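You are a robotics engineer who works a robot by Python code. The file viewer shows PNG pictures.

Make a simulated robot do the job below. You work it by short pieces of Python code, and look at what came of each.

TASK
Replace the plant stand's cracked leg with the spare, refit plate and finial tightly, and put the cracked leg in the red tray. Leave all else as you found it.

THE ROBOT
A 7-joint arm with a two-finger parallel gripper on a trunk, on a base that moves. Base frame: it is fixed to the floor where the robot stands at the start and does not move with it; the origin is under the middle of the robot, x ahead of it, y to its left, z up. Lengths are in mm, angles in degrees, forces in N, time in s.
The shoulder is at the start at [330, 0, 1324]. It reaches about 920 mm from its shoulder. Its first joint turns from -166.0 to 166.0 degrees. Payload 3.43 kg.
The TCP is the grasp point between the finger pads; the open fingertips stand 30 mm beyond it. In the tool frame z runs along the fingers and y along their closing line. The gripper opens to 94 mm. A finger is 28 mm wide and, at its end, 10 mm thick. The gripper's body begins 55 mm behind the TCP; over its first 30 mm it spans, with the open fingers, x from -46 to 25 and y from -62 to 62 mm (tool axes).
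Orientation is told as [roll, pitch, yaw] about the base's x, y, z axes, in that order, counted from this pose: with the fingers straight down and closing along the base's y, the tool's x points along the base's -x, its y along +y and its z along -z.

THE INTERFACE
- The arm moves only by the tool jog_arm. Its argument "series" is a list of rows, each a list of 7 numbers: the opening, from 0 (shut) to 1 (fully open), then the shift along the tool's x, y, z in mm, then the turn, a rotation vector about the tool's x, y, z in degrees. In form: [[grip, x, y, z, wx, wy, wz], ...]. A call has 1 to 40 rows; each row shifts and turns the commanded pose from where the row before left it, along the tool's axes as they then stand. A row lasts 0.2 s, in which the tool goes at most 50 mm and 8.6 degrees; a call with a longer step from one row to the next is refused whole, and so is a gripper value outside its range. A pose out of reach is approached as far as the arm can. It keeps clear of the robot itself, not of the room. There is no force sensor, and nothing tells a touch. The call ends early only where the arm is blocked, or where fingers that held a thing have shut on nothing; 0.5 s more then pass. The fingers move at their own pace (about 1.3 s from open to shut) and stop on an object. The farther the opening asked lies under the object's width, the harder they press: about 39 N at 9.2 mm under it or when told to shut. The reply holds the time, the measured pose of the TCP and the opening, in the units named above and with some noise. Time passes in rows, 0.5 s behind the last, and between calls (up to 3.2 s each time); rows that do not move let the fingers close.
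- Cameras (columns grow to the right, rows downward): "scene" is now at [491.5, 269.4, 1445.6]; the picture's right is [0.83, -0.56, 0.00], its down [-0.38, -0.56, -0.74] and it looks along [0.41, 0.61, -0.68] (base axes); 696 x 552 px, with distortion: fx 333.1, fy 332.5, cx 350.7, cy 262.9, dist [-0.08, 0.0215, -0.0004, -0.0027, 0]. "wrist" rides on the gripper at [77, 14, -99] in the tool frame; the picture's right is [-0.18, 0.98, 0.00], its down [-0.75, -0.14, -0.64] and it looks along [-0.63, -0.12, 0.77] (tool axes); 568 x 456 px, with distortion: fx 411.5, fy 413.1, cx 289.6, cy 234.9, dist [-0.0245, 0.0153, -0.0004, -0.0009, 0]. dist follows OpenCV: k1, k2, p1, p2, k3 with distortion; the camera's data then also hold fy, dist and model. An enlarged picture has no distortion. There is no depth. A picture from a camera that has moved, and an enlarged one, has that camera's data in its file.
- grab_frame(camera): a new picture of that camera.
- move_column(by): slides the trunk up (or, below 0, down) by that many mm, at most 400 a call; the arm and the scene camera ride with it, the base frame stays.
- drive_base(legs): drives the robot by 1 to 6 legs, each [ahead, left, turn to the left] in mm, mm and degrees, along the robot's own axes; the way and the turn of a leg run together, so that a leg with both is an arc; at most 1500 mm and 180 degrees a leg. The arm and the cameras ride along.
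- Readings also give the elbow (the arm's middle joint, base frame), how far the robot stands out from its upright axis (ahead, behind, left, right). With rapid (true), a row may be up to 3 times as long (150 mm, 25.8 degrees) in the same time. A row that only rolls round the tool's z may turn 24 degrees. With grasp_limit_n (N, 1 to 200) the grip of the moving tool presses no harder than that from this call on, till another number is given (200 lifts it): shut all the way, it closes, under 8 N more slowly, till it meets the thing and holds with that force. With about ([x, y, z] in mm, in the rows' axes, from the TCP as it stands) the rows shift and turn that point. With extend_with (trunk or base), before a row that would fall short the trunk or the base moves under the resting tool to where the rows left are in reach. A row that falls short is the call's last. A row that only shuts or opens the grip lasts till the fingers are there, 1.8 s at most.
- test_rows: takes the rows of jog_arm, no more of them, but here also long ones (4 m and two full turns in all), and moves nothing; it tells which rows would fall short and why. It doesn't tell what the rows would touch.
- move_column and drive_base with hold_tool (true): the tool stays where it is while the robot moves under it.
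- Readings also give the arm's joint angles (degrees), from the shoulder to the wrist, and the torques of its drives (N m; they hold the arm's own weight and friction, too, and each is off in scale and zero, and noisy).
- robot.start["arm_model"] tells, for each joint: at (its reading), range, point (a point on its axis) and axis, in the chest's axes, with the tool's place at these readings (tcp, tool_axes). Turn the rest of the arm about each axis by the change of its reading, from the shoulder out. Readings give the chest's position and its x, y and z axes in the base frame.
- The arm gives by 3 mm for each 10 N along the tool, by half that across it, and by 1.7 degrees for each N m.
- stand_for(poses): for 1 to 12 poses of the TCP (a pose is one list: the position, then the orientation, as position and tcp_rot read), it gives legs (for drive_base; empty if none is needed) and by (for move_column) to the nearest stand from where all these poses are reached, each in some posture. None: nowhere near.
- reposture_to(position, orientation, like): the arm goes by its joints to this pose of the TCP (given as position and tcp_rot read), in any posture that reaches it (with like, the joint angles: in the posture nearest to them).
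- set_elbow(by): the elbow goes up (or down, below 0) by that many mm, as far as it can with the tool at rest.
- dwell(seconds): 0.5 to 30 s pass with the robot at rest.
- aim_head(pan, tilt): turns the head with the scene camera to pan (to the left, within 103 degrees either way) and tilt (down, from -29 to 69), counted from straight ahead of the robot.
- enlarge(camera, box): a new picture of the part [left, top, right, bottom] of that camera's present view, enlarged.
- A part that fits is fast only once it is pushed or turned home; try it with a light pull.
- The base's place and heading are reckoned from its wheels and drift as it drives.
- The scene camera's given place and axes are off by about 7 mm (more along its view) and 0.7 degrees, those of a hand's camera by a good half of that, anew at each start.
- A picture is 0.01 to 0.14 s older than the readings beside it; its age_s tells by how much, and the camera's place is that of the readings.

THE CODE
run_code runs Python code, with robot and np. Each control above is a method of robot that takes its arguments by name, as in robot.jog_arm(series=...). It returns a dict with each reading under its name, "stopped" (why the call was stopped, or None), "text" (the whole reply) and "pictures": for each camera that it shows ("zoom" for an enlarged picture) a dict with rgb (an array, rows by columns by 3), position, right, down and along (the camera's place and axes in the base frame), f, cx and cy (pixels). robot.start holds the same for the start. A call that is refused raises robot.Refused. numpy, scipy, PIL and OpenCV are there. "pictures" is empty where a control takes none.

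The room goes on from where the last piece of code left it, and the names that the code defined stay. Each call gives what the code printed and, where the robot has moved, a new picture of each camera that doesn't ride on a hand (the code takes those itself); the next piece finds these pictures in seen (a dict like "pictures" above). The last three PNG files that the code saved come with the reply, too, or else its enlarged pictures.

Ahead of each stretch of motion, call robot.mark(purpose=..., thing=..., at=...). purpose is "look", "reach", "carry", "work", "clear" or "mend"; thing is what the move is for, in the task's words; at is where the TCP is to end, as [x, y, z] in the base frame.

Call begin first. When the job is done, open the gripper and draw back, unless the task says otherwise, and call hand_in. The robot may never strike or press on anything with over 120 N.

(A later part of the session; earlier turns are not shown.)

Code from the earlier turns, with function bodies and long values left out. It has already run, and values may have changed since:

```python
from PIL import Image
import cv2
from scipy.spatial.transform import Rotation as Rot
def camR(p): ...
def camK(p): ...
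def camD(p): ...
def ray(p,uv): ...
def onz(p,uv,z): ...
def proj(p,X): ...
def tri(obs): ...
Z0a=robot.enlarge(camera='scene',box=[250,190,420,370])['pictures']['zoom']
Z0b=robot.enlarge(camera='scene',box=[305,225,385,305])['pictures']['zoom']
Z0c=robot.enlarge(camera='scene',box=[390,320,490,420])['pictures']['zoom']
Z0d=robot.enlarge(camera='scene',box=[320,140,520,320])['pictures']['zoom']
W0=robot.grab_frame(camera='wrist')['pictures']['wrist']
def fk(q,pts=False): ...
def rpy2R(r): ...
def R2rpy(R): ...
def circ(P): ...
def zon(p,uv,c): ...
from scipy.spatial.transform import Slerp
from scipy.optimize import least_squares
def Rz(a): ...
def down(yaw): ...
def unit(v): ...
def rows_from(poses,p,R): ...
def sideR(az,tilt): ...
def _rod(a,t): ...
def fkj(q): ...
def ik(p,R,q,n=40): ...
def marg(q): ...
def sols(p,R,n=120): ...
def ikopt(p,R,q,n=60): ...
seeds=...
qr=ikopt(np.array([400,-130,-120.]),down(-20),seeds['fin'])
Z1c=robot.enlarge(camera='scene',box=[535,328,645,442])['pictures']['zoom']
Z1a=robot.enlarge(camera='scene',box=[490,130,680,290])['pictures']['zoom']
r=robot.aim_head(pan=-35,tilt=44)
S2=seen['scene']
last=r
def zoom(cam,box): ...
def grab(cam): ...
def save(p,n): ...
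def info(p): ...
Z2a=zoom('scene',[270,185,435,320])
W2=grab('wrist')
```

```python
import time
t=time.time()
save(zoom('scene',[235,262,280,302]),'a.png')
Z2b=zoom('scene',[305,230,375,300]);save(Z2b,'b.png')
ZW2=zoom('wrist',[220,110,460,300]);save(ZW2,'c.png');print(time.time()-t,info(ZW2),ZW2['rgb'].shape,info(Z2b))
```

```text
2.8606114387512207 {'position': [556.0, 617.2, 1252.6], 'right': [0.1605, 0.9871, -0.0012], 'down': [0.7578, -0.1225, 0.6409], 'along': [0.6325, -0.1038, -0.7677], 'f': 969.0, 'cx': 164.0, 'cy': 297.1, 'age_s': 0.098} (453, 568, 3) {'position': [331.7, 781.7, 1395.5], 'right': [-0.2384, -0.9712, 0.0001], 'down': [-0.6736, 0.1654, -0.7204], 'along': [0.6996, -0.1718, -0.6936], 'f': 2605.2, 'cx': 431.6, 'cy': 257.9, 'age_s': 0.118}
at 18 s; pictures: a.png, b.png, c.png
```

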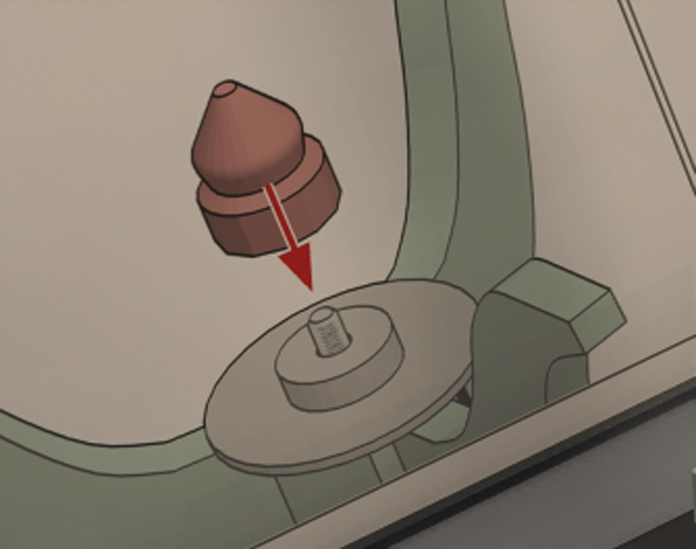

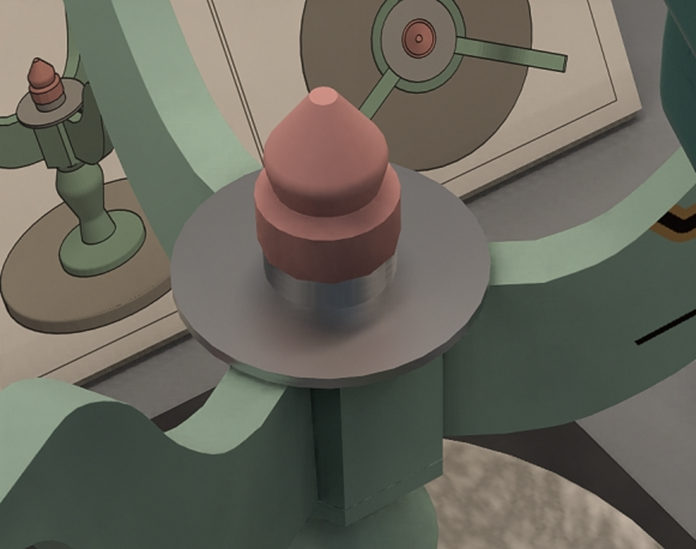

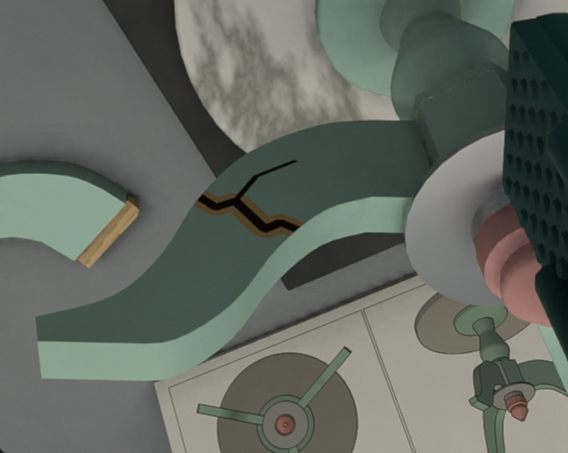

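```python
def hires(cam,box=None,s=4):
    b=grab(cam);H,W=b['rgb'].shape[:2]
    if box is None: box=[0,0,W,H]
    l,t,r_,bt=box;F=b['f']*s
    cs=np.array([[l,t],[r_,t],[l,bt],[r_,bt]],float)
    n=cv2.undistortPoints(cs.reshape(-1,1,2),camK(b),camD(b)).reshape(-1,2)
    cx,cy=np.round(-n.min(0)*F);w,h=np.round((n.max(0)-n.min(0))*F).astype(int)
    acc=np.zeros((h,w,3),np.float32);wt=np.zeros((h,w),np.float32)
    tw,th=W/s,H/s
    nx=max(1,int(np.ceil((r_-l-tw)/(tw*0.92)-1e-6))+1);ny=max(1,int(np.ceil((bt-t-th)/(th*0.92)-1e-6))+1)
    for y in np.linspace(t,max(t,bt-th),ny):
        for x in np.linspace(l,max(l,r_-tw),nx):
            z=zoom(cam,[x,y,min(W,x+tw),min(H,y+th)]);k=F/z['f']
            M=np.array([[k,0,cx-k*z['cx']],[0,k,cy-k*z['cy']]])
            hh,ww=z['rgb'].shape[:2]
            m=np.outer(np.minimum(np.arange(hh),np.arange(hh)[::-1]).clip(0,30),np.minimum(np.arange(ww),np.arange(ww)[::-1]).clip(0,30)).astype(np.float32)
            mm=cv2.warpAffine(m,M,(int(w),int(h)))
            acc+=cv2.warpAffine(z['rgb'].astype(np.float32),M,(int(w),int(h)),flags=cv2.INTER_CUBIC,borderMode=cv2.BORDER_REPLICATE)*mm[...,None];wt+=mm
    o={k:b[k] for k in ('position','right','down','along')}
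    o.update(rgb=(acc/np.maximum(wt,1e-6)[...,None]).clip(0,255).astype(np.uint8),f=F,cx=cx,cy=cy,cam=cam);return o
def crop(p,c,half=60,k=5,grid=20,marks=None,gamma=1):
    x0,y0=int(round(c[0]))-half,int(round(c[1]))-half
    M=np.array([[k,0,-k*x0],[0,k,-k*y0]],float)
    im=cv2.warpAffine(p['rgb'],M,(int(2*half*k),int(2*half*k)),flags=cv2.INTER_CUBIC)
    if gamma!=1: im=(255*(im/255.)**gamma).astype(np.uint8)
    for x in range(-(-x0//grid)*grid,x0+2*half,grid):
        X=int((x-x0)*k);cv2.line(im,(X,0),(X,8),(255,255,0),1);cv2.putText(im,str(x),(X-14,20),0,0.38,(255,255,0),1)
        for y in range(-(-y0//grid)*grid,y0+2*half,grid): cv2.circle(im,(X,int((y-y0)*k)),1,(255,255,0),-1)
    for y in range(-(-y0//grid)*grid,y0+2*half,grid):
        Y=int((y-y0)*k);cv2.line(im,(0,Y),(8,Y),(255,255,0),1);cv2.putText(im,str(y),(10,Y+4),0,0.38,(255,255,0),1)
    if marks is not None:
        for m in np.atleast_2d(marks): cv2.circle(im,(int(round((m[0]-x0)*k)),int(round((m[1]-y0)*k))),1,(255,0,255),-1)
    return im
t=time.time()
HW2=hires('wrist',[0,0,568,340],3);HS2=hires('scene',[100,180,470,470],5);print(time.time()-t)
save(HW2,'a.png');save(HS2,'b.png');print(HW2['rgb'].shape,HS2['rgb'].shape)
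print('tip',tri([(Z0b,[277,124]),(Z2b,[322.5,96])]),tri([(Z1a,[342,229]),(Z2b,[322.5,96])]))
print('foot',tri([(Z2a,[647,192]),(ZW2,[39,341])]),tri([(Z0b,[494,443]),(ZW2,[39,341])]),tri([(Z0b,[494,443]),(Z2a,[647,192])]))
print('crack',tri([(Z2b,[636,343]),(ZW2,[297,160.5])]))
```

```text
17.88679075241089
(1027, 1720, 3) (1533, 1949, 3)
tip (array([ 744.61,  703.46, 1037.27]), [array([ 1.9, -4.4]), array([2.7, 5.8])]) (array([ 749.03,  703.36, 1036.05]), [array([-1.5,  0.8]), array([-1., -3.])])
foot (array([ 743.76,  545.95, 1034.11]), [array([-5.1, -5. ]), array([-6.7, -7.7])]) (array([ 716.17,  555.47, 1060.6 ]), [array([ 13.3, -22.4]), array([ -7.9, -21.5])]) (array([ 715.5 ,  558.07, 1053.47]), [array([ 3.4, -7.1]), array([2.1, 4. ])])
crack (array([744.98, 632.43, 950.44]), [array([-10.5, -11.8]), array([-6.4, -8.3])])
at 18 s; pictures: a.png, b.png
```

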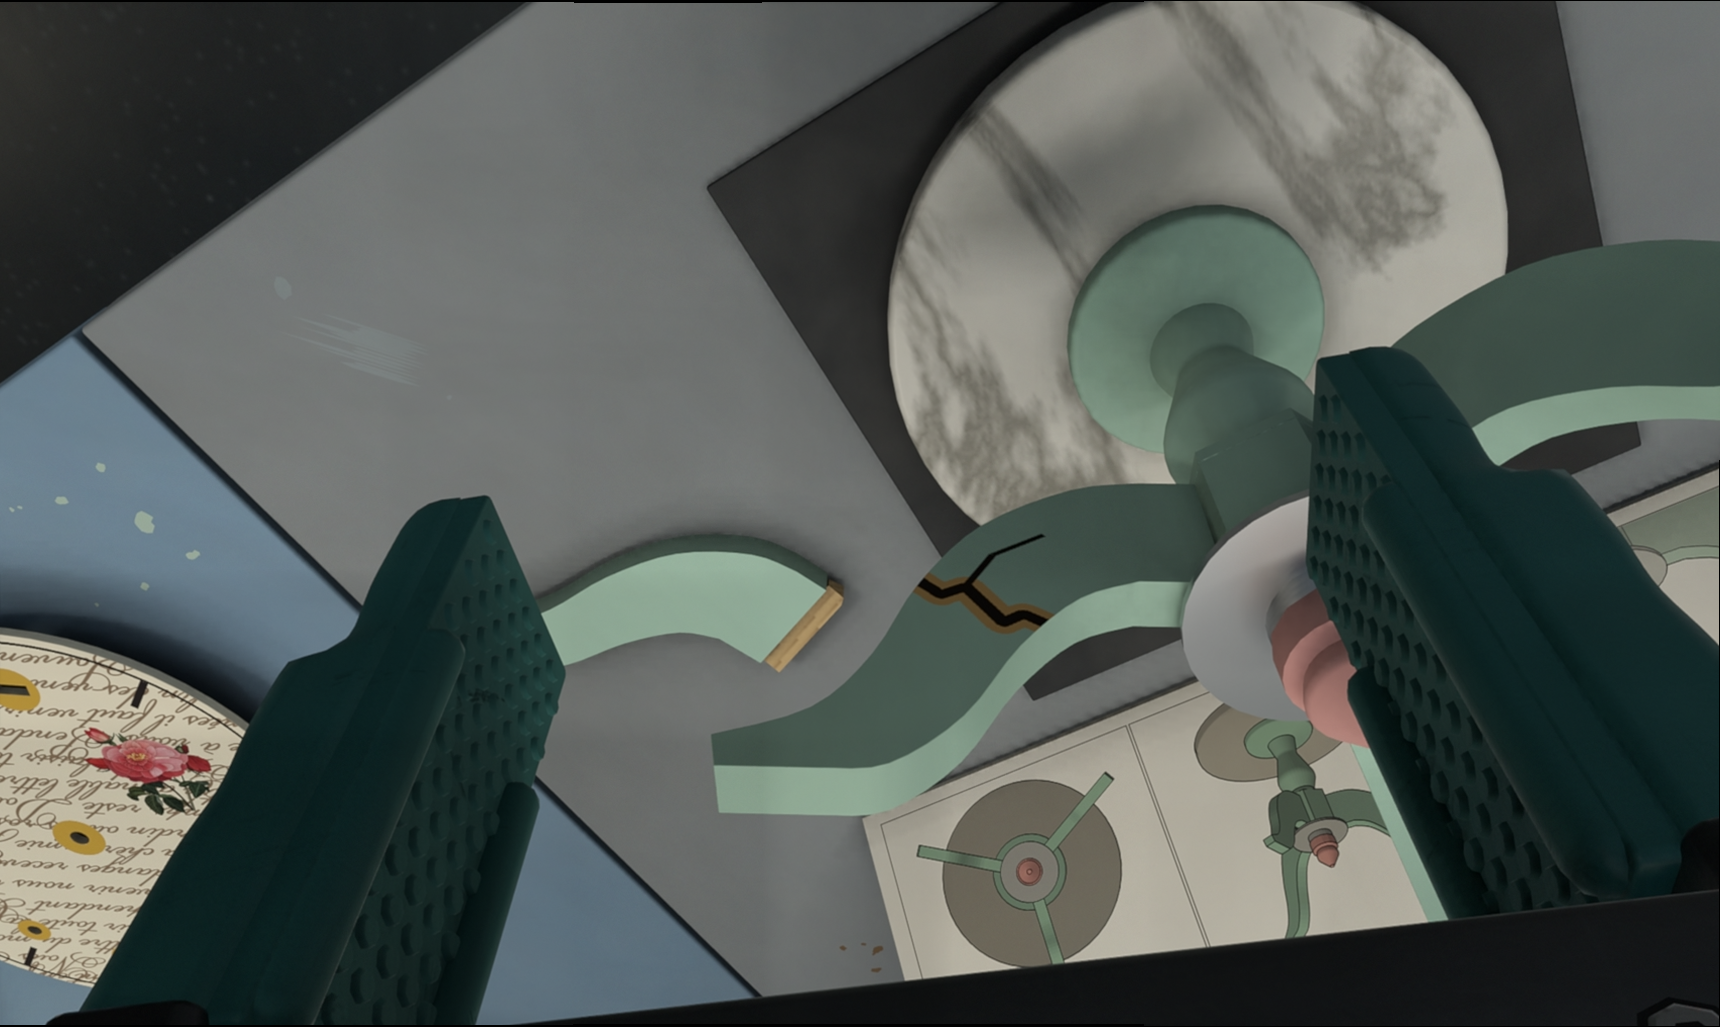

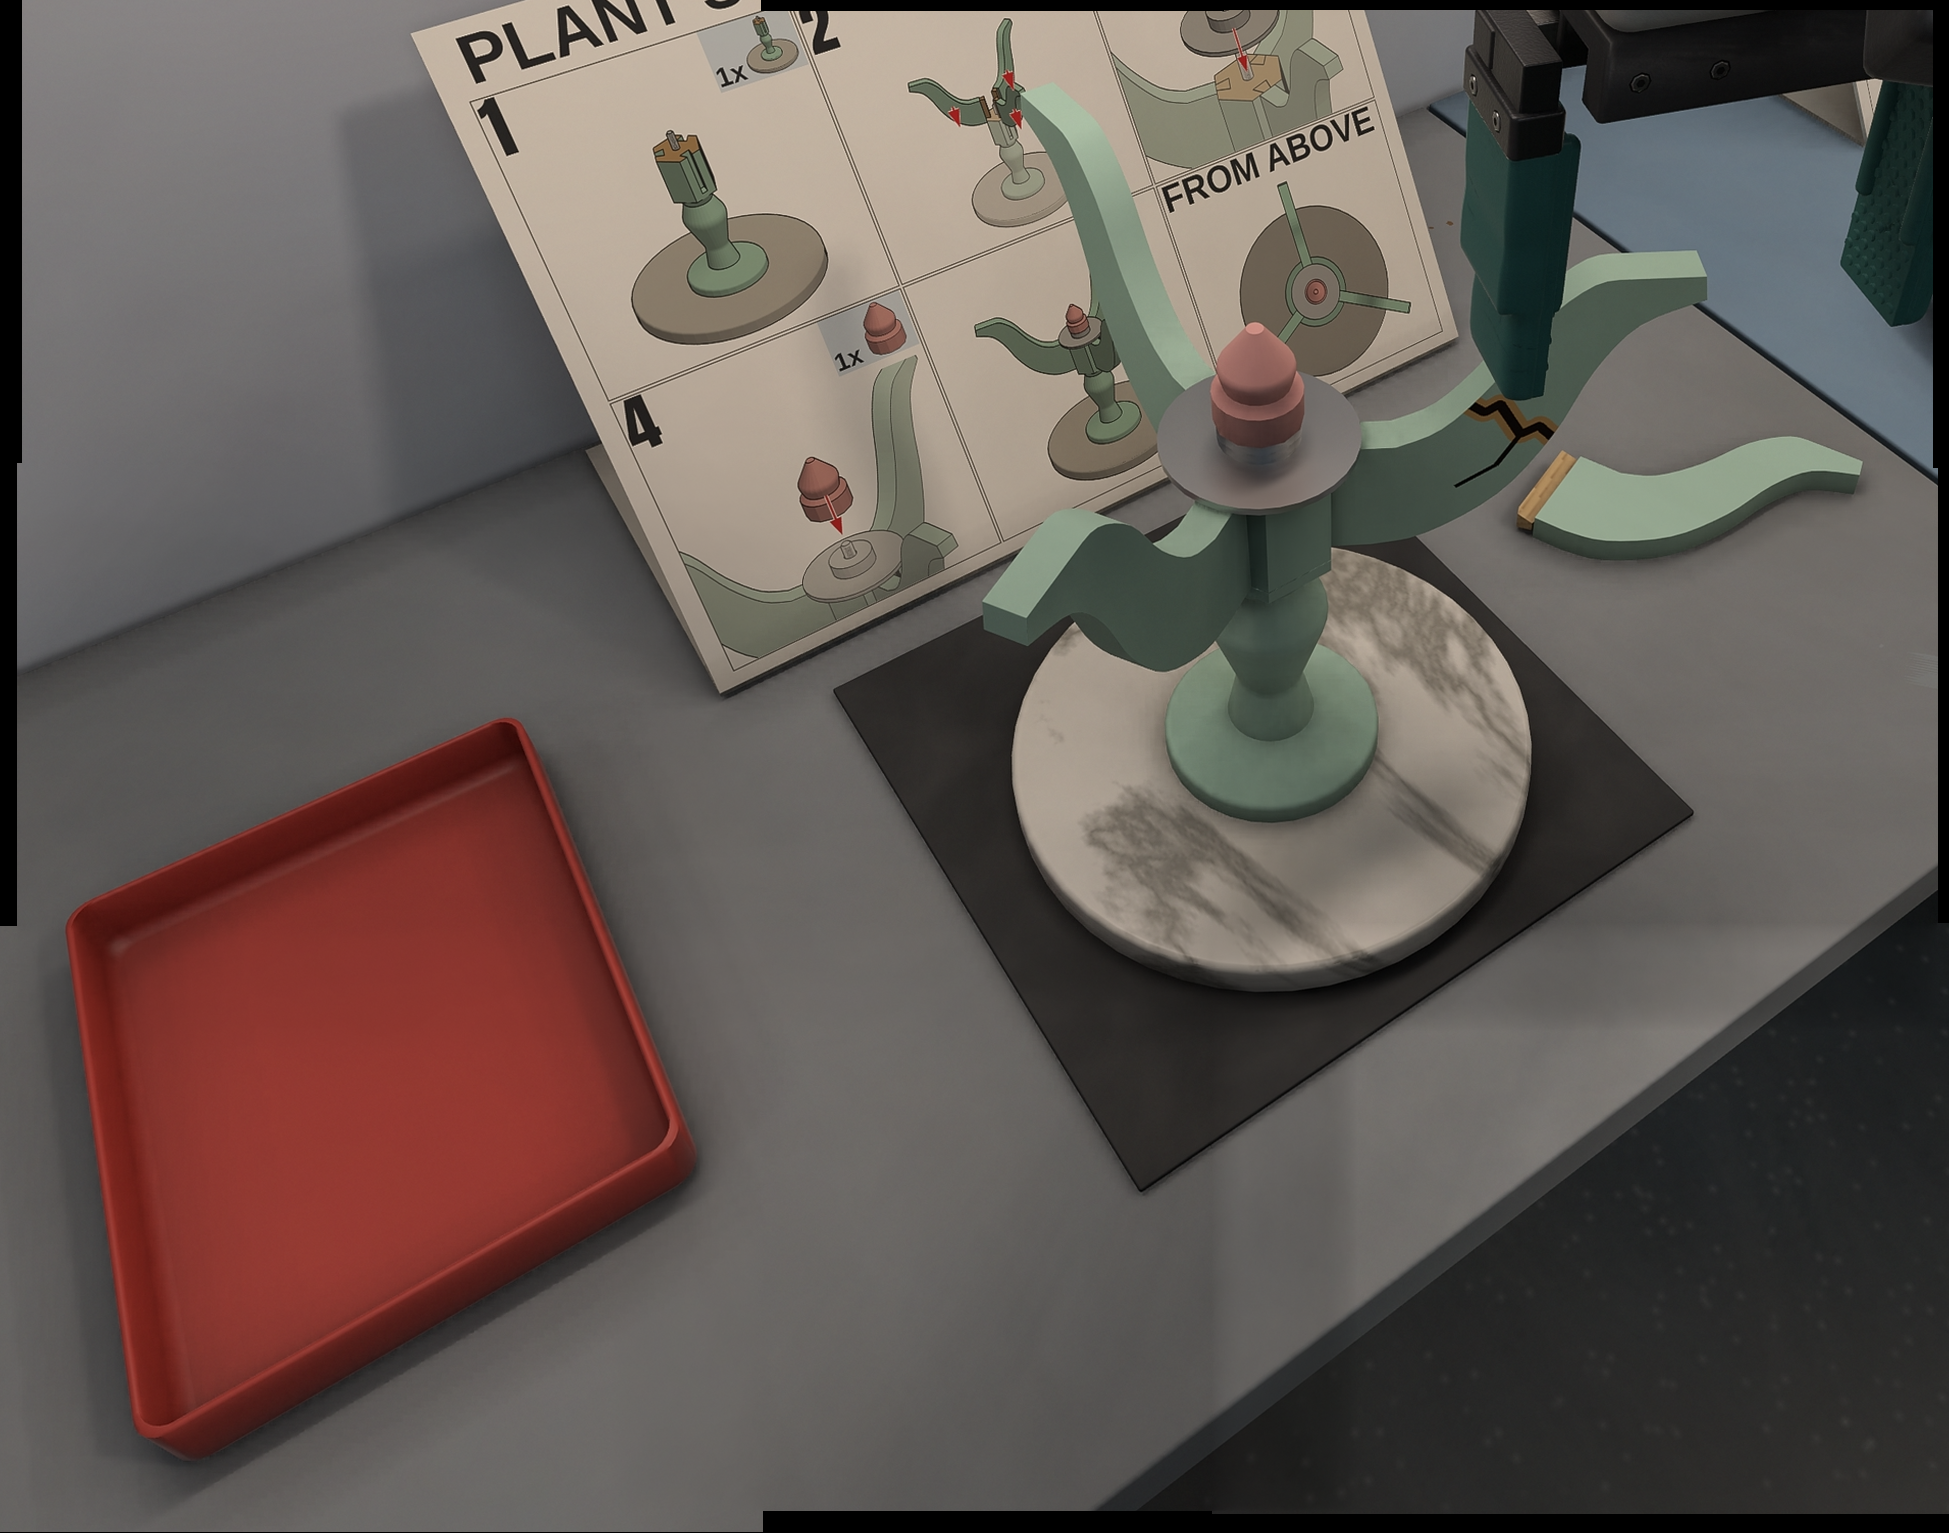

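```python
def mpose(r=None):
    r=r or last;return np.array(r['position'],float),rpy2R(r['tcp_rot'])
cmd=[*mpose(),1.0]
def plan(wps,v=35,w=7.5,start=None,rnd=0.35,ramp=2):
    # wps: (p,R,g); smooth path through them with rounded corners, eased ends
    st=start or cmd
    P=[np.array(st[0],float)];Rs=[st[1]];G=[st[2]]
    for p,R,g in wps:
        P.append(P[-1] if p is None else np.array(p,float));Rs.append(Rs[-1] if R is None else R);G.append(G[-1] if g is None else g)
    L=[max(np.linalg.norm(P[i+1]-P[i])/v,np.degrees(Rot.from_matrix(Rs[i].T@Rs[i+1]).magnitude())/w,1e-3) for i in range(len(P)-1)]
    s=np.r_[0,np.cumsum(L)];sl=Slerp(s,Rot.from_matrix(Rs));P=np.array(P)
    def at(t): t=np.clip(t,0,s[-1]);return np.array([np.interp(t,s,P[:,k]) for k in range(3)]).T,sl(t),np.interp(t,s,G)
    n=int(np.ceil(s[-1]))+ramp
    while True:
        pr=np.minimum(np.minimum(np.arange(1,n+1),np.arange(n,0,-1))/(ramp+1.),1)
        if pr.sum()>=s[-1]: break
        n+=1
    ts=np.cumsum(pr)/pr.sum()*s[-1];out=[]
    for t in ts:
        h=0
        for i in range(1,len(s)-1):
            hi=rnd*min(L[i-1],L[i])
            if abs(t-s[i])<hi: h=hi
        p,R,g=at(t+np.linspace(-h,h,9))
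        out.append((float(np.clip(g[4],0,1)),p.mean(0),R.mean().as_matrix()))
    return out
def show(r):
    p,R=mpose(r)
    print('t',r['time'],'stop',r['stopped'],'pos',r['position'],'rot',r['tcp_rot'],'open',r['opening'],'| err',(p-cmd[0]).round(1),np.degrees(Rot.from_matrix(R@cmd[1].T).as_rotvec()).round(1),'\n   q',r['joint angles'],'tq',r['joint torques'])
def run(poses,quiet=False,**kw):
    global last,cmd
    for i in range(0,len(poses),40):
        ch=poses[i:i+40]
        last=robot.jog_arm(series=rows_from(ch,cmd[0],cmd[1]),**kw)
        cmd=[np.array(ch[-1][1],float),ch[-1][2],ch[-1][0]]
        if not quiet: show(last)
        if last['stopped']: print(last['text']);raise RuntimeError('stopped')
    return last
def go(wps,v=35,w=7.5,rnd=0.35,ramp=2,**kw): return run(plan(wps,v,w,rnd=rnd,ramp=ramp),**kw)
def test(wps,start=None):
    st=start or cmd;p,R=st[0],st[1];P=[]
    for a,b,g in wps:
        p=p if a is None else np.array(a,float);R=R if b is None else b;P.append((1,p,R))
    return robot.test_rows(series=rows_from(P,cmd[0],cmd[1]))['text']
HW2['r']=last;HS2['r']=last
print(test([([745,702,1125],down(-70),1),([745,702,1030],None,1),(None,down(30),1),(None,down(130),1),(None,down(230),1)]))
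robot.mark(purpose='reach',thing='finial',at=[745,702,1032])
go([([745,702,1125],down(-70),0.8)])
print(last['pictures'].keys())
HW3=hires('wrist',[0,0,568,340],3);HW3['r']=last;save(HW3,'a.png')
HS3=hires('scene',[260,130,440,330],5);HS3['r']=last;save(HS3,'b.png');print(info(HS3))
```

```text
every row is in reach
t 22.0 stop None pos [743.6, 701.9, 1127.1] rot [0.0, 0.0, -70.2] open 74.0 | err [-1.4 -0.1  2.1] [-0.   0.  -0.2] 
   q [52.5, 100.8, -90.7, 103.1, 100.5, -87.0, 141.6] tq [-0.6, 19.49, 8.61, -0.88, -1.05, -0.1, -0.02]
dict_keys([])
{'position': [331.7, 781.8, 1392.7], 'right': [-0.2385, -0.9711, 0.0001], 'down': [-0.6736, 0.1653, -0.7204], 'along': [0.6995, -0.1719, -0.6936], 'f': 1665.5, 'cx': 460.0, 'cy': 679.0, 'cam': 'scene', 'r': {'stopped': None, 'text': "time: 22.0\nposition: [743.6, 701.9, 1127.1]\ntcp_rot: [0.0, 0.0, -70.2]\nopening: 74.0\njoint angles: [52.5, 100.8, -90.7, 103.1, 100.5, -87.0, 141.6]\njoint torques: [-0.6, 19.49, 8.61, -0.88, -1.05, -0.1, -0.02]\nelbow: [541.6, 421.8, 1342.5]\njoints allow a turn about the tool's z of: [30.0, -310.0]\ntrunk travel left (down, up): [-468.0, 142.0]\nrobot x, y, heading: [-95.0, 460.8, 20.8]\nstands out: [922.0, 450.0, 315.0, 343.0]\nchest position: [212.4, 580.5, 1273.1]\nchest axes: [[0.9322, 0.3619, -0.0002], [-0.3619, 0.9322, 0.0], [0.0002, 0.0001, 1.0]]\nhead pan, tilt: [-35.0, 43.9]", 'time': 22.0, 'position': [743.6, 701.9, 1127.1], 'tcp_rot': [0.0, 0.0, -70.2], 'opening': 74.0, 'joint angles': [52.5, 100.8, -90.7, 103.1, 100.5, -87.0, 141.6], 'joint torques': [-0.6, 19.49, 8.61, -0.88, -1.05, -0.1, -0.02], 'elbow': [541.6, 421.8, 1342.5], "joints allow a turn about the tool's z of": [30.0, -310.0], 'trunk travel left (down, up)': [-468.0, 142.0], 'robot x, y, heading': [-95.0, 460.8, 20.8],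 'stands out': [922.0, 450.0, 315.0, 343.0], 'chest position': [212.4, 580.5, 1273.1], 'chest axes': [[0.9322, 0.3619, -0.0002], [-0.3619, 0.9322, 0.0], [0.0002, 0.0001, 1.0]], 'head pan, tilt': [-35.0, 43.9], 'pictures': {}}}
at 22 s; pictures: scene, a.png, b.png
```

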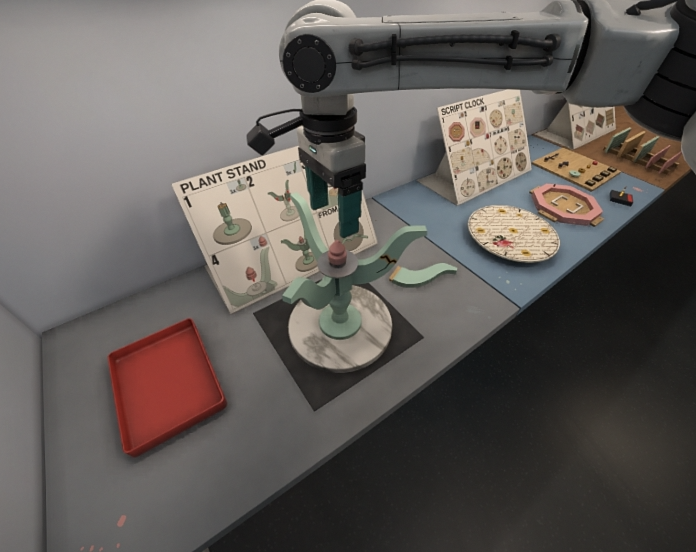

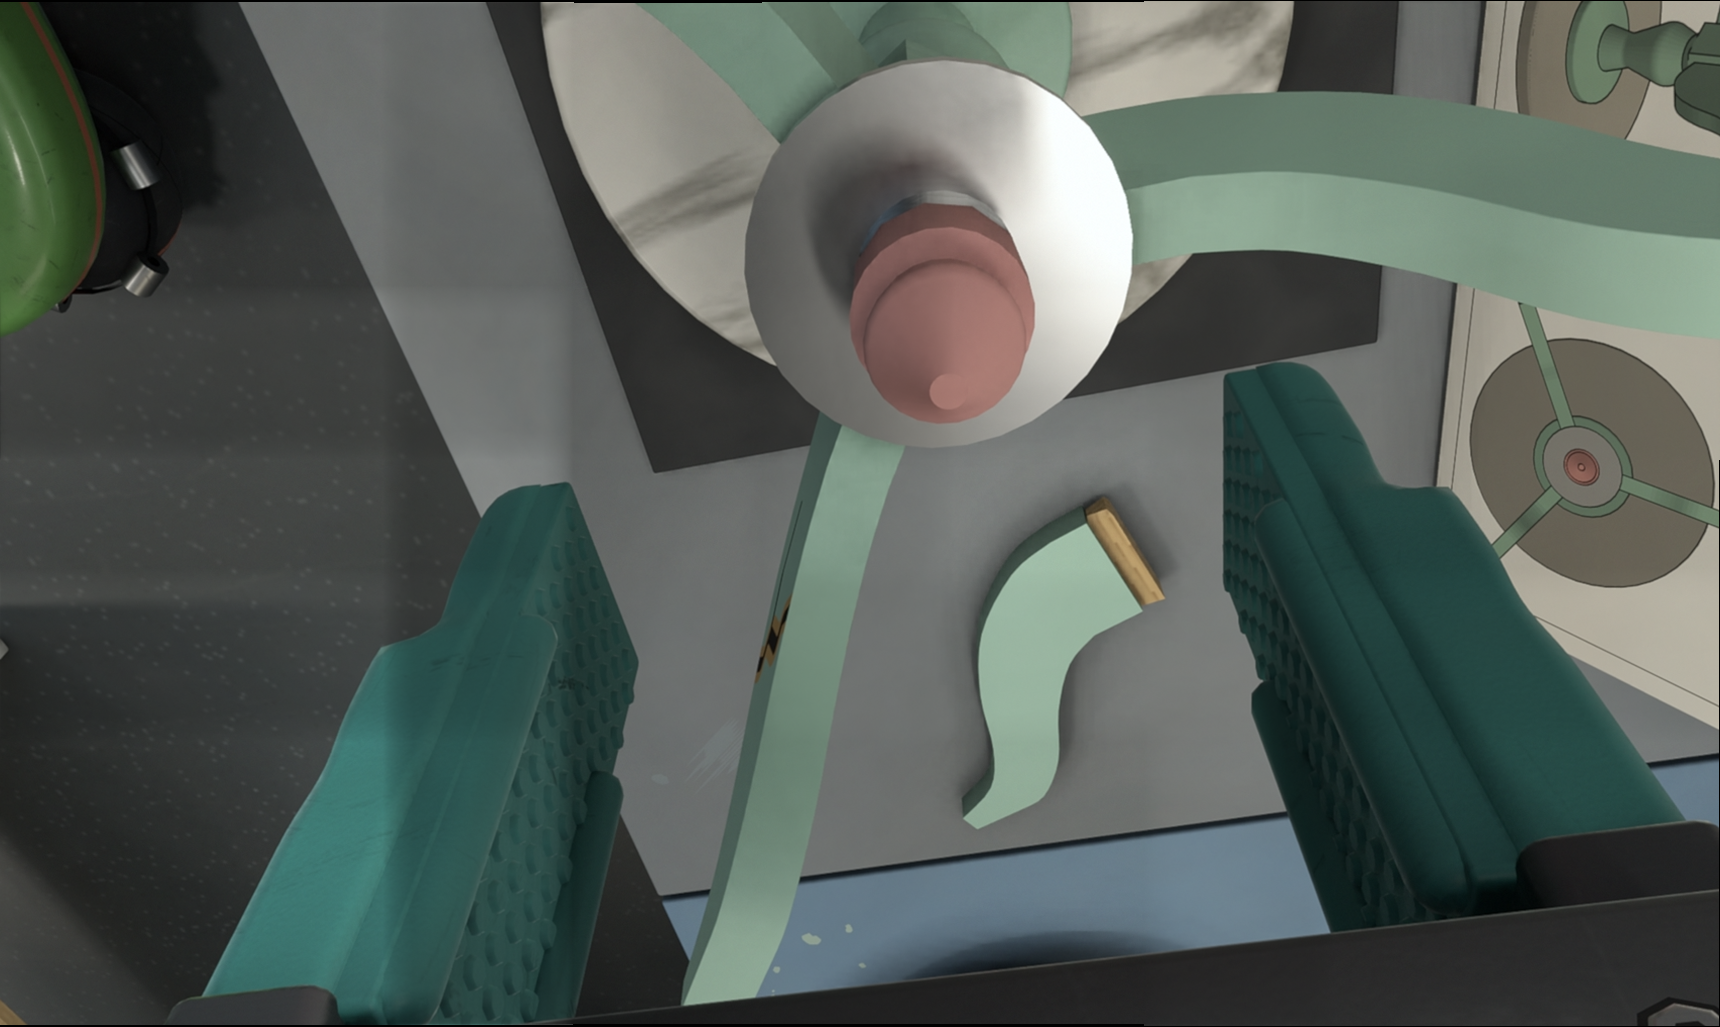

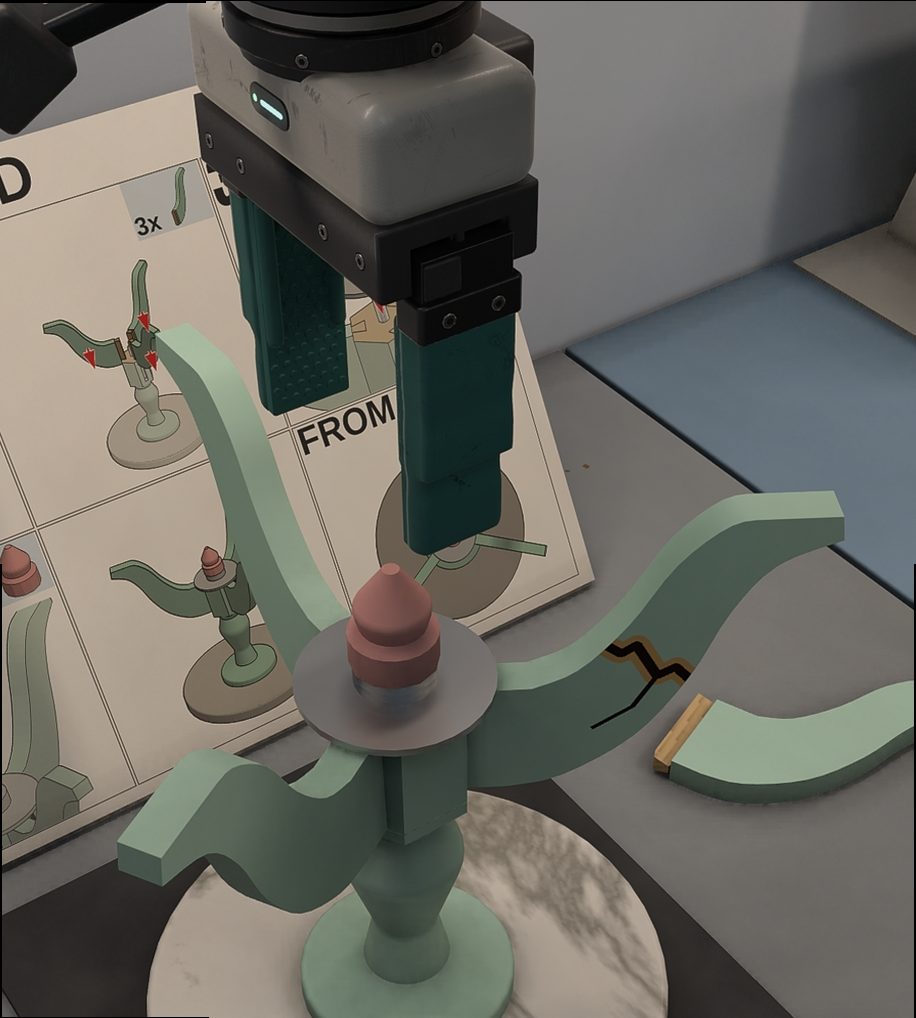

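```python
def info(p): return {k:(v.tolist() if hasattr(v,'tolist') else v) for k,v in p.items() if k not in('rgb','r')}
VIEWS={'HW2':HW2,'HW3':HW3,'HS2':HS2,'HS3':HS3,'Z0a':Z0a,'Z0b':Z0b,'Z0c':Z0c,'Z0d':Z0d,'Z1a':Z1a,'Z1c':Z1c,'Z2b':Z2b}
for k,v in VIEWS.items():
    v.setdefault('cam','scene');v['old']=k[:2] in('Z0','Z1');v['name']=k
OBS={
'M1':{'HW2':(707,187),'HS2':(1693,812),'HW3':(654,472)},
'M2':{'HW2':(1033,700),'HW3':(1377,342),'Z0a':(584,353)},
'M3':{'HW2':(1641,445),'HS2':(834,690)},
'M4':{'HS2':(1141,1189),'Z0a':(122,418)},
'C1':{'HW2':(1029.5,871.5),'HS2':(1316,292),'HW3':(1581.5,467.5),'Z0d':(392,441),'Z0a':(657,288),'Z2b':(419,38)},
'tip':{'HS2':(1255,328),'HW3':(947.5,391.5),'Z0b':(277,124),'Z1a':(342,229),'HS3':(390,569),'Z2b':(322.5,96)},
'sp_rt':{'HW2':(763,663),'HS2':(1580,458),'HW3':(1143,611),'Z0c':(299,141),'Z1c':(398,153)},
'sp_rb':{'HS2':(1535,522),'HW3':(1087,522),'HW2':(828,590),'Z0c':(181,121),'Z1c':(294,57)},
'sp_t1':{'HS2':(1862,461),'HW3':(978,829),'Z0c':(483,455),'Z1c':(378,496)},
'sp_t2':{'HS2':(1860,475),'HW3':(963,818),'Z0c':(457,455),'Z1c':(351,475)},
'd1':{'HW2':(145,522),'HW3':(811,939)},'d2':{'HW2':(192,555),'HW3':(849,929)},'d3':{'HW2':(144,587),'HW3':(862,965)},'d4':{'HW2':(61,500),'HW3':(776,969)},'d5':{'HW2':(283,287),'HW3':(659,778)},
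'f_nt':{'HW2':(715,765),'HS2':(1706,276),'Z0b':(494,443),'HS3':(843,517),'Z1a':(367,448)},
'f_nb':{'HW2':(711,735),'HS2':(1707,299),'Z0b':(497,476),'HS3':(844,540)},
'f_ft':{'HW2':(719,812),'HS2':(1696,250),'Z0b':(546,425),'HS3':(833,491),'Z1a':(403,455)},
'crk':{'HW2':(1044,536),'HS2':(1455,486),'HS3':(591,727),'Z2b':(636,343)},
'g1':{'HS2':(1028,618),'HS3':(162,859),'Z0a':(115,135),'Z1a':(90,60)},
'g2':{'HS2':(983,601),'HS3':(117,842),'Z0a':(120,123),'Z1a':(104,49)},
'h1':{'HS2':(1057,84),'Z0a':(479,41),'Z1a':(644,172)},
}
# fingertip inner corners: (view, sx, sy, opening, uv)
FING=[('HW2',1,-1,94.3,(487,496)),('HW2',-1,-1,94.3,(565,676)),('HW2',1,1,94.3,(1318,360)),('HW2',-1,1,94.3,(1307,565)),
('HW3',1,-1,74,(568,483)),('HW3',-1,-1,74,(638,662)),('HW3',1,1,74,(1225,375)),('HW3',-1,1,74,(1224,585)),('HS3',1,1,74,(275,415)),('HS3',-1,1,74,(348,390))]
CAL={'wrist':np.zeros(6),'scene':np.zeros(6),'drift':np.zeros(3)}
def rv(w): return Rot.from_rotvec(np.radians(w)).as_matrix()
def corr(p,cal=None,d=None):
    cal=cal or CAL;c=cal[p['cam']];R=camR(p);o=np.array(p['position'],float)+R@c[:3];R=R@rv(c[3:])
    if p.get('old'):
        dr=cal['drift'];Q=Rz(dr[2]);o=Q@o+[dr[0],dr[1],0];R=Q@R
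    if d is not None: o=o+d[:3];R=rv(d[3:])@R
    q=dict(p);q.update(position=o,right=R[:,0],down=R[:,1],along=R[:,2],R=R);return q
def pin(q,X):
    c=(np.array(X,float)-q['position'])@q['R'];return np.stack([q['f']*c[...,0]/c[...,2]+q['cx'],q['f']*c[...,1]/c[...,2]+q['cy']],-1)
PTS={};DV={}
def ba(verbose=True,sp=0.25,sr=0.04):
    names=[n for n in OBS if len(OBS[n])>1]
    wv=[k for k,v in VIEWS.items() if v['cam']=='wrist']
    X0=[tri([(corr(VIEWS[v]),uv) for v,uv in OBS[n].items()])[0] for n in names]
    x0=np.r_[CAL['wrist'],CAL['scene'],CAL['drift'],14,30,0,np.zeros(6*len(wv)),np.ravel(X0)]
    def f(x,pr=False):
        cal={'wrist':x[:6],'scene':x[6:12],'drift':x[12:15]};dv=x[18:18+6*len(wv)].reshape(-1,6);X=x[18+6*len(wv):].reshape(-1,3)
        V={k:corr(v,cal,dv[wv.index(k)] if k in wv else None) for k,v in VIEWS.items()}
        res=[x[:3]/3,x[3:6]/0.4,x[6:9]/6,x[9:12]/0.6,x[12:14]/8,x[14:15]/0.5,(x[15:18]-[14,30,0])/[1,1,0.7],(dv/([sp]*3+[sr]*3)).ravel()]
        for n,Xi in zip(names,X):
            e={v:pin(V[v],Xi)-uv for v,uv in OBS[n].items()};res+=list(e.values())
            if pr: print(n,Xi.round(1),{k:a.round(1).tolist() for k,a in e.items() if np.abs(a).max()>1.5})
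        for v,sx,sy,op,uv in FING:
            p,R=mpose(VIEWS[v]['r']);e=pin(corr(VIEWS[v],cal),p+R@[sx*x[15],sy*(op/2+x[17]),x[16]])-uv;res.append(e/3)
            if pr and np.abs(e).max()>3: print('fing',v,e.round(1))
        return np.concatenate(res)
    s=least_squares(f,x0,loss='soft_l1',f_scale=2,x_scale='jac');x=s.x
    sd=np.sqrt(np.diag(np.linalg.inv(s.jac.T@s.jac)))
    CAL.update(wrist=x[:6],scene=x[6:12],drift=x[12:15]);PTS.update(zip(names,x[18+6*len(wv):].reshape(-1,3)));DV.update(zip(wv,x[18:18+6*len(wv)].reshape(-1,6)))
    if verbose: f(x,True)
    print('cost',s.cost,CAL,x[15:18],'\nsd',sd[:18],'\nsd tip',sd[18+6*len(wv):].reshape(-1,3)[names.index('tip')]);print(DV)
ba()
```

```text
M1 [681.3 532.9 802.4] {}
M2 [933.3 628.6 802. ] {}
M3 [837.5 880.6 802.1] {}
M4 [585.6 784.2 802.4] {}
C1 [994.  617.4 854.8] {}
tip [ 752.3  697.6 1045.3] {}
sp_rt [882.4 509.2 813.8] {}
sp_rb [848.5 545.3 812.8] {'HS2': [-0.9, -2.7]}
sp_t1 [843.7 373.8 813.8] {}
sp_t2 [835.5 379.3 813.6] {}
d1 [778.  264.  800.5] {}
d2 [796.8 274.9 799.9] {}
d3 [808.6 246.  800.2] {}
d4 [762.6 234.8 800.2] {}
d5 [691.9 368.6 800.6] {}
f_nt [ 722.3  552.1 1061. ] {}
f_nb [ 722.1  550.3 1051.3] {}
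f_ft [ 735.6  549.9 1061.4] {}
crk [734.9 629.7 970.3] {}
g1 [ 632.9  785.4 1061.5] {'Z0a': [-0.6, 1.8]}
g2 [ 641.4  796.3 1061.8] {}
h1 [ 891.8  742.5 1061.9] {}
fing HW2 [ 4.5 -5.5]
fing HW2 [ 4.5 -6.3]
fing HW2 [ 1.3 -7.3]
fing HW2 [ 1.5 -4.3]
fing HW3 [-4.5  6.5]
fing HW3 [-3.2  9.5]
fing HW3 [-2.9  7.3]
fing HS3 [ 2.6 -3.2]
cost 42.868171243988115 {'wrist': array([-4.66, -1.26, -0.43, -0.15,  0.22, -0.2 ]), 'scene': array([ 2.51, -9.84, -0.86,  0.06,  0.17,  0.56]), 'drift': array([  4.96, -11.98,   0.31])} [13.85 30.26  1.05] 
sd [0.26 0.64 1.07 0.07 0.07 0.08 0.65 0.85 0.86 0.06 0.07 0.05 1.05 1.32 0.09 0.23 0.94 0.3 ] 
sd tip [0.37 0.35 1.12]
{'HW2': array([-0.07,  0.  , -0.02,  0.  ,  0.02, -0.02]), 'HW3': array([ 0.05, -0.05,  0.05, -0.02, -0.01,  0.02])}
at 22 s; pictures: none, as the robot has not moved
```

```python
CT=np.array([77,14,-99.])
W0['r']=robot.start
for v in (W0,HW2,HW3):
    r=v['r'];p,R=mpose(r);C=np.array(r['chest axes']).T;pf,Rf=fk(r['joint angles'])
    print(p,'cam->',np.array(v['position'])-R@CT,'fk',C@pf+r['chest position'],R2rpy(C@Rf),r['tcp_rot'],np.degrees(Rot.from_matrix(R.T@camR(v)).as_rotvec()))
def onzc(p,uv,z): return onz(corr(p,d=DV.get(p.get('name'))),uv,z)
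c=PTS['tip'][:2]
for z in (995,997,999,1001):
    print(z,circ(onzc(Z2b,[[171,270],[190,325],[260,368],[340,377],[420,355],[480,303],[491,255],[460,200],[215,193]],z)),circ(onzc(HW3,[[745,260],[775,365],[850,428],[940,447],[1040,418],[1110,340],[1133,240],[1085,120],[950,61],[835,95],[775,150]],z)))
v=corr(Z2b);o=v['position'];dd=unit(np.r_[o[:2]-c,0])
for z in range(996,1030,2): print(z,pin(v,np.r_[c,z]+dd*16).round(),pin(v,np.r_[c,z]+np.cross(dd,[0,0,1])*16).round(),pin(v,np.r_[c,z]-np.cross(dd,[0,0,1])*16).round())
Z3=zoom('wrist',[265,55,360,150]);Z3['cam']='wrist';save(Z3,'a.png')
```

```text
[  29.5  477.2 1128.9] cam-> [  27.48  478.97 1129.7 ] fk [  28.55  478.37 1129.8 ] [ 0.04 -0.02  0.06] [0.0, 0.0, -0.1] [-28.97 -34.95  95.93]
[ 633.5  604.4 1152.7] cam-> [ 633.15  605.08 1153.47] fk [ 632.44  603.58 1153.84] [-0.05  0.07  1.39] [0.0, 0.1, 1.4] [-28.93 -34.96  96.05]
[ 743.6  701.9 1127.1] cam-> [ 745.21  703.31 1125.7 ] fk [ 743.41  702.32 1125.87] [ -0.19   0.01 -70.13] [0.0, 0.0, -70.2] [-28.79 -35.11  95.93]
995 (array([753.82, 697.21]), np.float64(36.03048737085106)) (array([752.74, 697.16]), np.float64(36.2367146076255))
997 (array([751.78, 697.61]), np.float64(35.85394616609988)) (array([752.52, 697.89]), np.float64(35.92064227298706))
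999 (array([749.74, 698.  ]), np.float64(35.67740496134721)) (array([752.3 , 698.62]), np.float64(35.60456993835304))
1001 (array([747.7 , 698.39]), np.float64(35.50086375661762)) (array([752.08, 699.35]), np.float64(35.28849760373346))
996 [332. 314.] [259. 267.] [401. 260.]
998 [332. 307.] [259. 260.] [401. 254.]
1000 [332. 301.] [258. 254.] [401. 247.]
1002 [332. 294.] [258. 247.] [401. 241.]
1004 [331. 288.] [257. 241.] [401. 234.]
1006 [331. 281.] [257. 234.] [401. 228.]
1008 [331. 275.] [256. 228.] [400. 221.]
1010 [330. 268.] [256. 221.] [400. 215.]
1012 [330. 261.] [255. 214.] [400. 208.]
1014 [330. 255.] [255. 208.] [400. 202.]
1016 [329. 248.] [254. 201.] [400. 195.]
1018 [329. 241.] [254. 194.] [400. 188.]
1020 [329. 235.] [253. 188.] [400. 181.]
1022 [329. 228.] [253. 181.] [400. 175.]
1024 [328. 221.] [253. 174.] [399. 168.]
1026 [328. 214.] [252. 167.] [399. 161.]
1028 [328. 207.] [252. 160.] [399. 154.]
at 22 s; pictures: a.png
```

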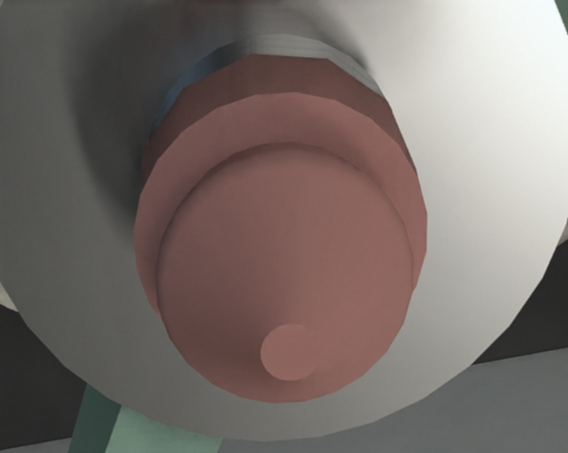

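```python
RCT=Rot.from_rotvec(np.radians([-28.93,-34.98,95.97])).as_matrix()
def tpose(v=None):
    v=v or grab('wrist');R=camR(v)@RCT.T;return np.array(v['position'])-R@CT,R
HW2['w']=HW2;HS2['w']=HW2;HW3['w']=HW3;HS3['w']=HW3
def ba(verbose=True,sp=0.15,sr=0.02):
    names=[n for n in OBS if len(OBS[n])>1]
    wv=[k for k,v in VIEWS.items() if v['cam']=='wrist']
    X0=[tri([(corr(VIEWS[v]),uv) for v,uv in OBS[n].items()])[0] for n in names]
    x0=np.r_[CAL['wrist'],CAL['scene'],CAL['drift'],14,30,0,np.zeros(6*len(wv)),np.ravel(X0)]
    TP={v:tpose(VIEWS[v]['w']) for v,*_ in FING}
    def f(x,pr=False):
        cal={'wrist':x[:6],'scene':x[6:12],'drift':x[12:15]};dv=x[18:18+6*len(wv)].reshape(-1,6);X=x[18+6*len(wv):].reshape(-1,3)
        V={k:corr(v,cal,dv[wv.index(k)] if k in wv else None) for k,v in VIEWS.items()}
        V0={k:corr(VIEWS[k],cal) for k in TP}
        res=[x[:3]/3,x[3:6]/0.4,x[6:9]/6,x[9:12]/0.6,x[12:14]/8,x[14:15]/0.5,(x[15:18]-[14,30,0])/[1,1,0.7],(dv/([sp]*3+[sr]*3)).ravel()]
        for n,Xi in zip(names,X):
            e={v:pin(V[v],Xi)-uv for v,uv in OBS[n].items()};res+=list(e.values())
            if pr: print(n,Xi.round(1),{k:a.round(1).tolist() for k,a in e.items() if np.abs(a).max()>1.5})
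        for v,sx,sy,op,uv in FING:
            p,R=TP[v];e=pin(V0[v],p+R@[sx*x[15],sy*(op/2+x[17]),x[16]])-uv;res.append(e/3)
            if pr and np.abs(e).max()>3: print('fing',v,sx,sy,e.round(1))
        return np.concatenate(res)
    s=least_squares(f,x0,loss='soft_l1',f_scale=2,x_scale='jac');x=s.x
    sd=np.sqrt(np.diag(np.linalg.inv(s.jac.T@s.jac)))
    CAL.update(wrist=x[:6],scene=x[6:12],drift=x[12:15]);PTS.update(zip(names,x[18+6*len(wv):].reshape(-1,3)));DV.update(zip(wv,x[18:18+6*len(wv)].reshape(-1,6)))
    if verbose: f(x,True)
    print('cost',s.cost,CAL,x[15:18],'\nsd',sd[:18],'\nsd tip',sd[18+6*len(wv):].reshape(-1,3)[names.index('tip')]);print(DV)
ba()
c=PTS['tip'][:2]
d=onzc(Z3,[[188,89],[256,54],[327,58],[386,98]],PTS['tip'][2]-38.8)[:,:2]-c;print(np.hypot(*d.T),np.degrees(np.arctan2(d[:,1],d[:,0])))
print(tpose()[0],R2rpy(tpose()[1]))
```

```text
M1 [681.5 533.4 802. ] {}
M2 [934.  629.4 801.4] {}
M3 [836.9 881.2 802.4] {}
M4 [585.9 784.8 801.5] {}
C1 [994.9 618.2 854.1] {}
tip [ 753.   698.3 1044.7] {}
sp_rt [883.2 509.7 813.2] {}
sp_rb [849.2 545.9 812.2] {'HS2': [-0.9, -2.8]}
sp_t1 [844.4 374.2 813.4] {}
sp_t2 [836.2 379.7 813.2] {}
d1 [778.7 263.5 799.9] {}
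d2 [797.5 274.4 799.4] {}
d3 [809.4 245.4 799.7] {}
d4 [763.3 234.2 799.6] {}
d5 [692.2 368.4 800. ] {}
f_nt [ 722.8  552.8 1060.5] {}
f_nb [ 722.6  550.9 1050.8] {}
f_ft [ 736.2  550.5 1060.9] {}
crk [734.6 630.6 970.7] {}
g1 [ 633.2  786.1 1060.9] {'Z0a': [-0.7, 1.7]}
g2 [ 641.8  797.  1061.2] {}
h1 [ 892.5  743.4 1061.4] {}
fing HW3 -1 1 [ 0.1 -5.4]
cost 26.313403079139235 {'wrist': array([-3.6 , -1.79, -1.3 , -0.2 ,  0.19, -0.27]), 'scene': array([ 1.9 , -9.67, -0.77,  0.06,  0.15,  0.5 ]), 'drift': array([  5.67, -11.6 ,   0.28])} [13.84 29.79  1.09] 
sd [0.22 0.62 0.99 0.06 0.06 0.07 0.61 0.82 0.82 0.05 0.06 0.04 1.   1.25 0.08 0.17 0.92 0.26] 
sd tip [0.27 0.27 1.05]
{'HW2': array([ 0.03, -0.05,  0.02, -0.  ,  0.  , -0.01]), 'HW3': array([-0.03,  0.03, -0.  , -0.  ,  0.  ,  0.01])}
[15.83 16.29 16.52 16.49] [138.34 108.52  81.21  53.26]
[ 744.9   703.23 1125.72] [ -0.16   0.01 -70.23]
at 22 s; pictures: none, as the robot has not moved
```

```python
def sync():
    global cmd
    p,R=tpose();cmd=[p,R,cmd[2]]
LOG=[]
def show(r):
    p,R=tpose();LOG.append((r,p,R,list(cmd)))
    print('t',r['time'],'stop',r['stopped'],'pos',p.round(1),'rot',R2rpy(R).round(2),'open',r['opening'],'| err',(p-cmd[0]).round(2),np.degrees(Rot.from_matrix(R@cmd[1].T).as_rotvec()).round(2),'\n   q',r['joint angles'],'tq',r['joint torques'])
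def view(name,cam,box=None,s=None):
    v=hires(cam,box or [0,0,568,340],s or (3 if cam=='wrist' else 5));v.update(r=last,name=name,old=False);w=grab('wrist');w.pop('rgb');v['w']=w;globals()[name]=v;return v
sync()
C=np.array([753.0,698.3])
go([([*C,1085],down(-84.7),0.58),([*C,1037],None,0.5)],v=22)
view('HW4','wrist');save(HW4,'a.png')
view('HS4','scene',[270,190,409,300]);save(HS4,'b.png')
```

```text
t 23.7 stop None pos [ 752.5  698.  1036.7] rot [  0.06   0.18 -84.45] open 47.0 | err [-0.53 -0.28 -0.35] [ 0.18 -0.04  0.25] 
   q [51.8, 94.8, -99.2, 102.3, 92.9, -79.9, 155.5] tq [-1.18, 19.81, 8.99, 0.88, -1.24, 0.07, -0.03]
at 24 s; pictures: scene, a.png, b.png
```

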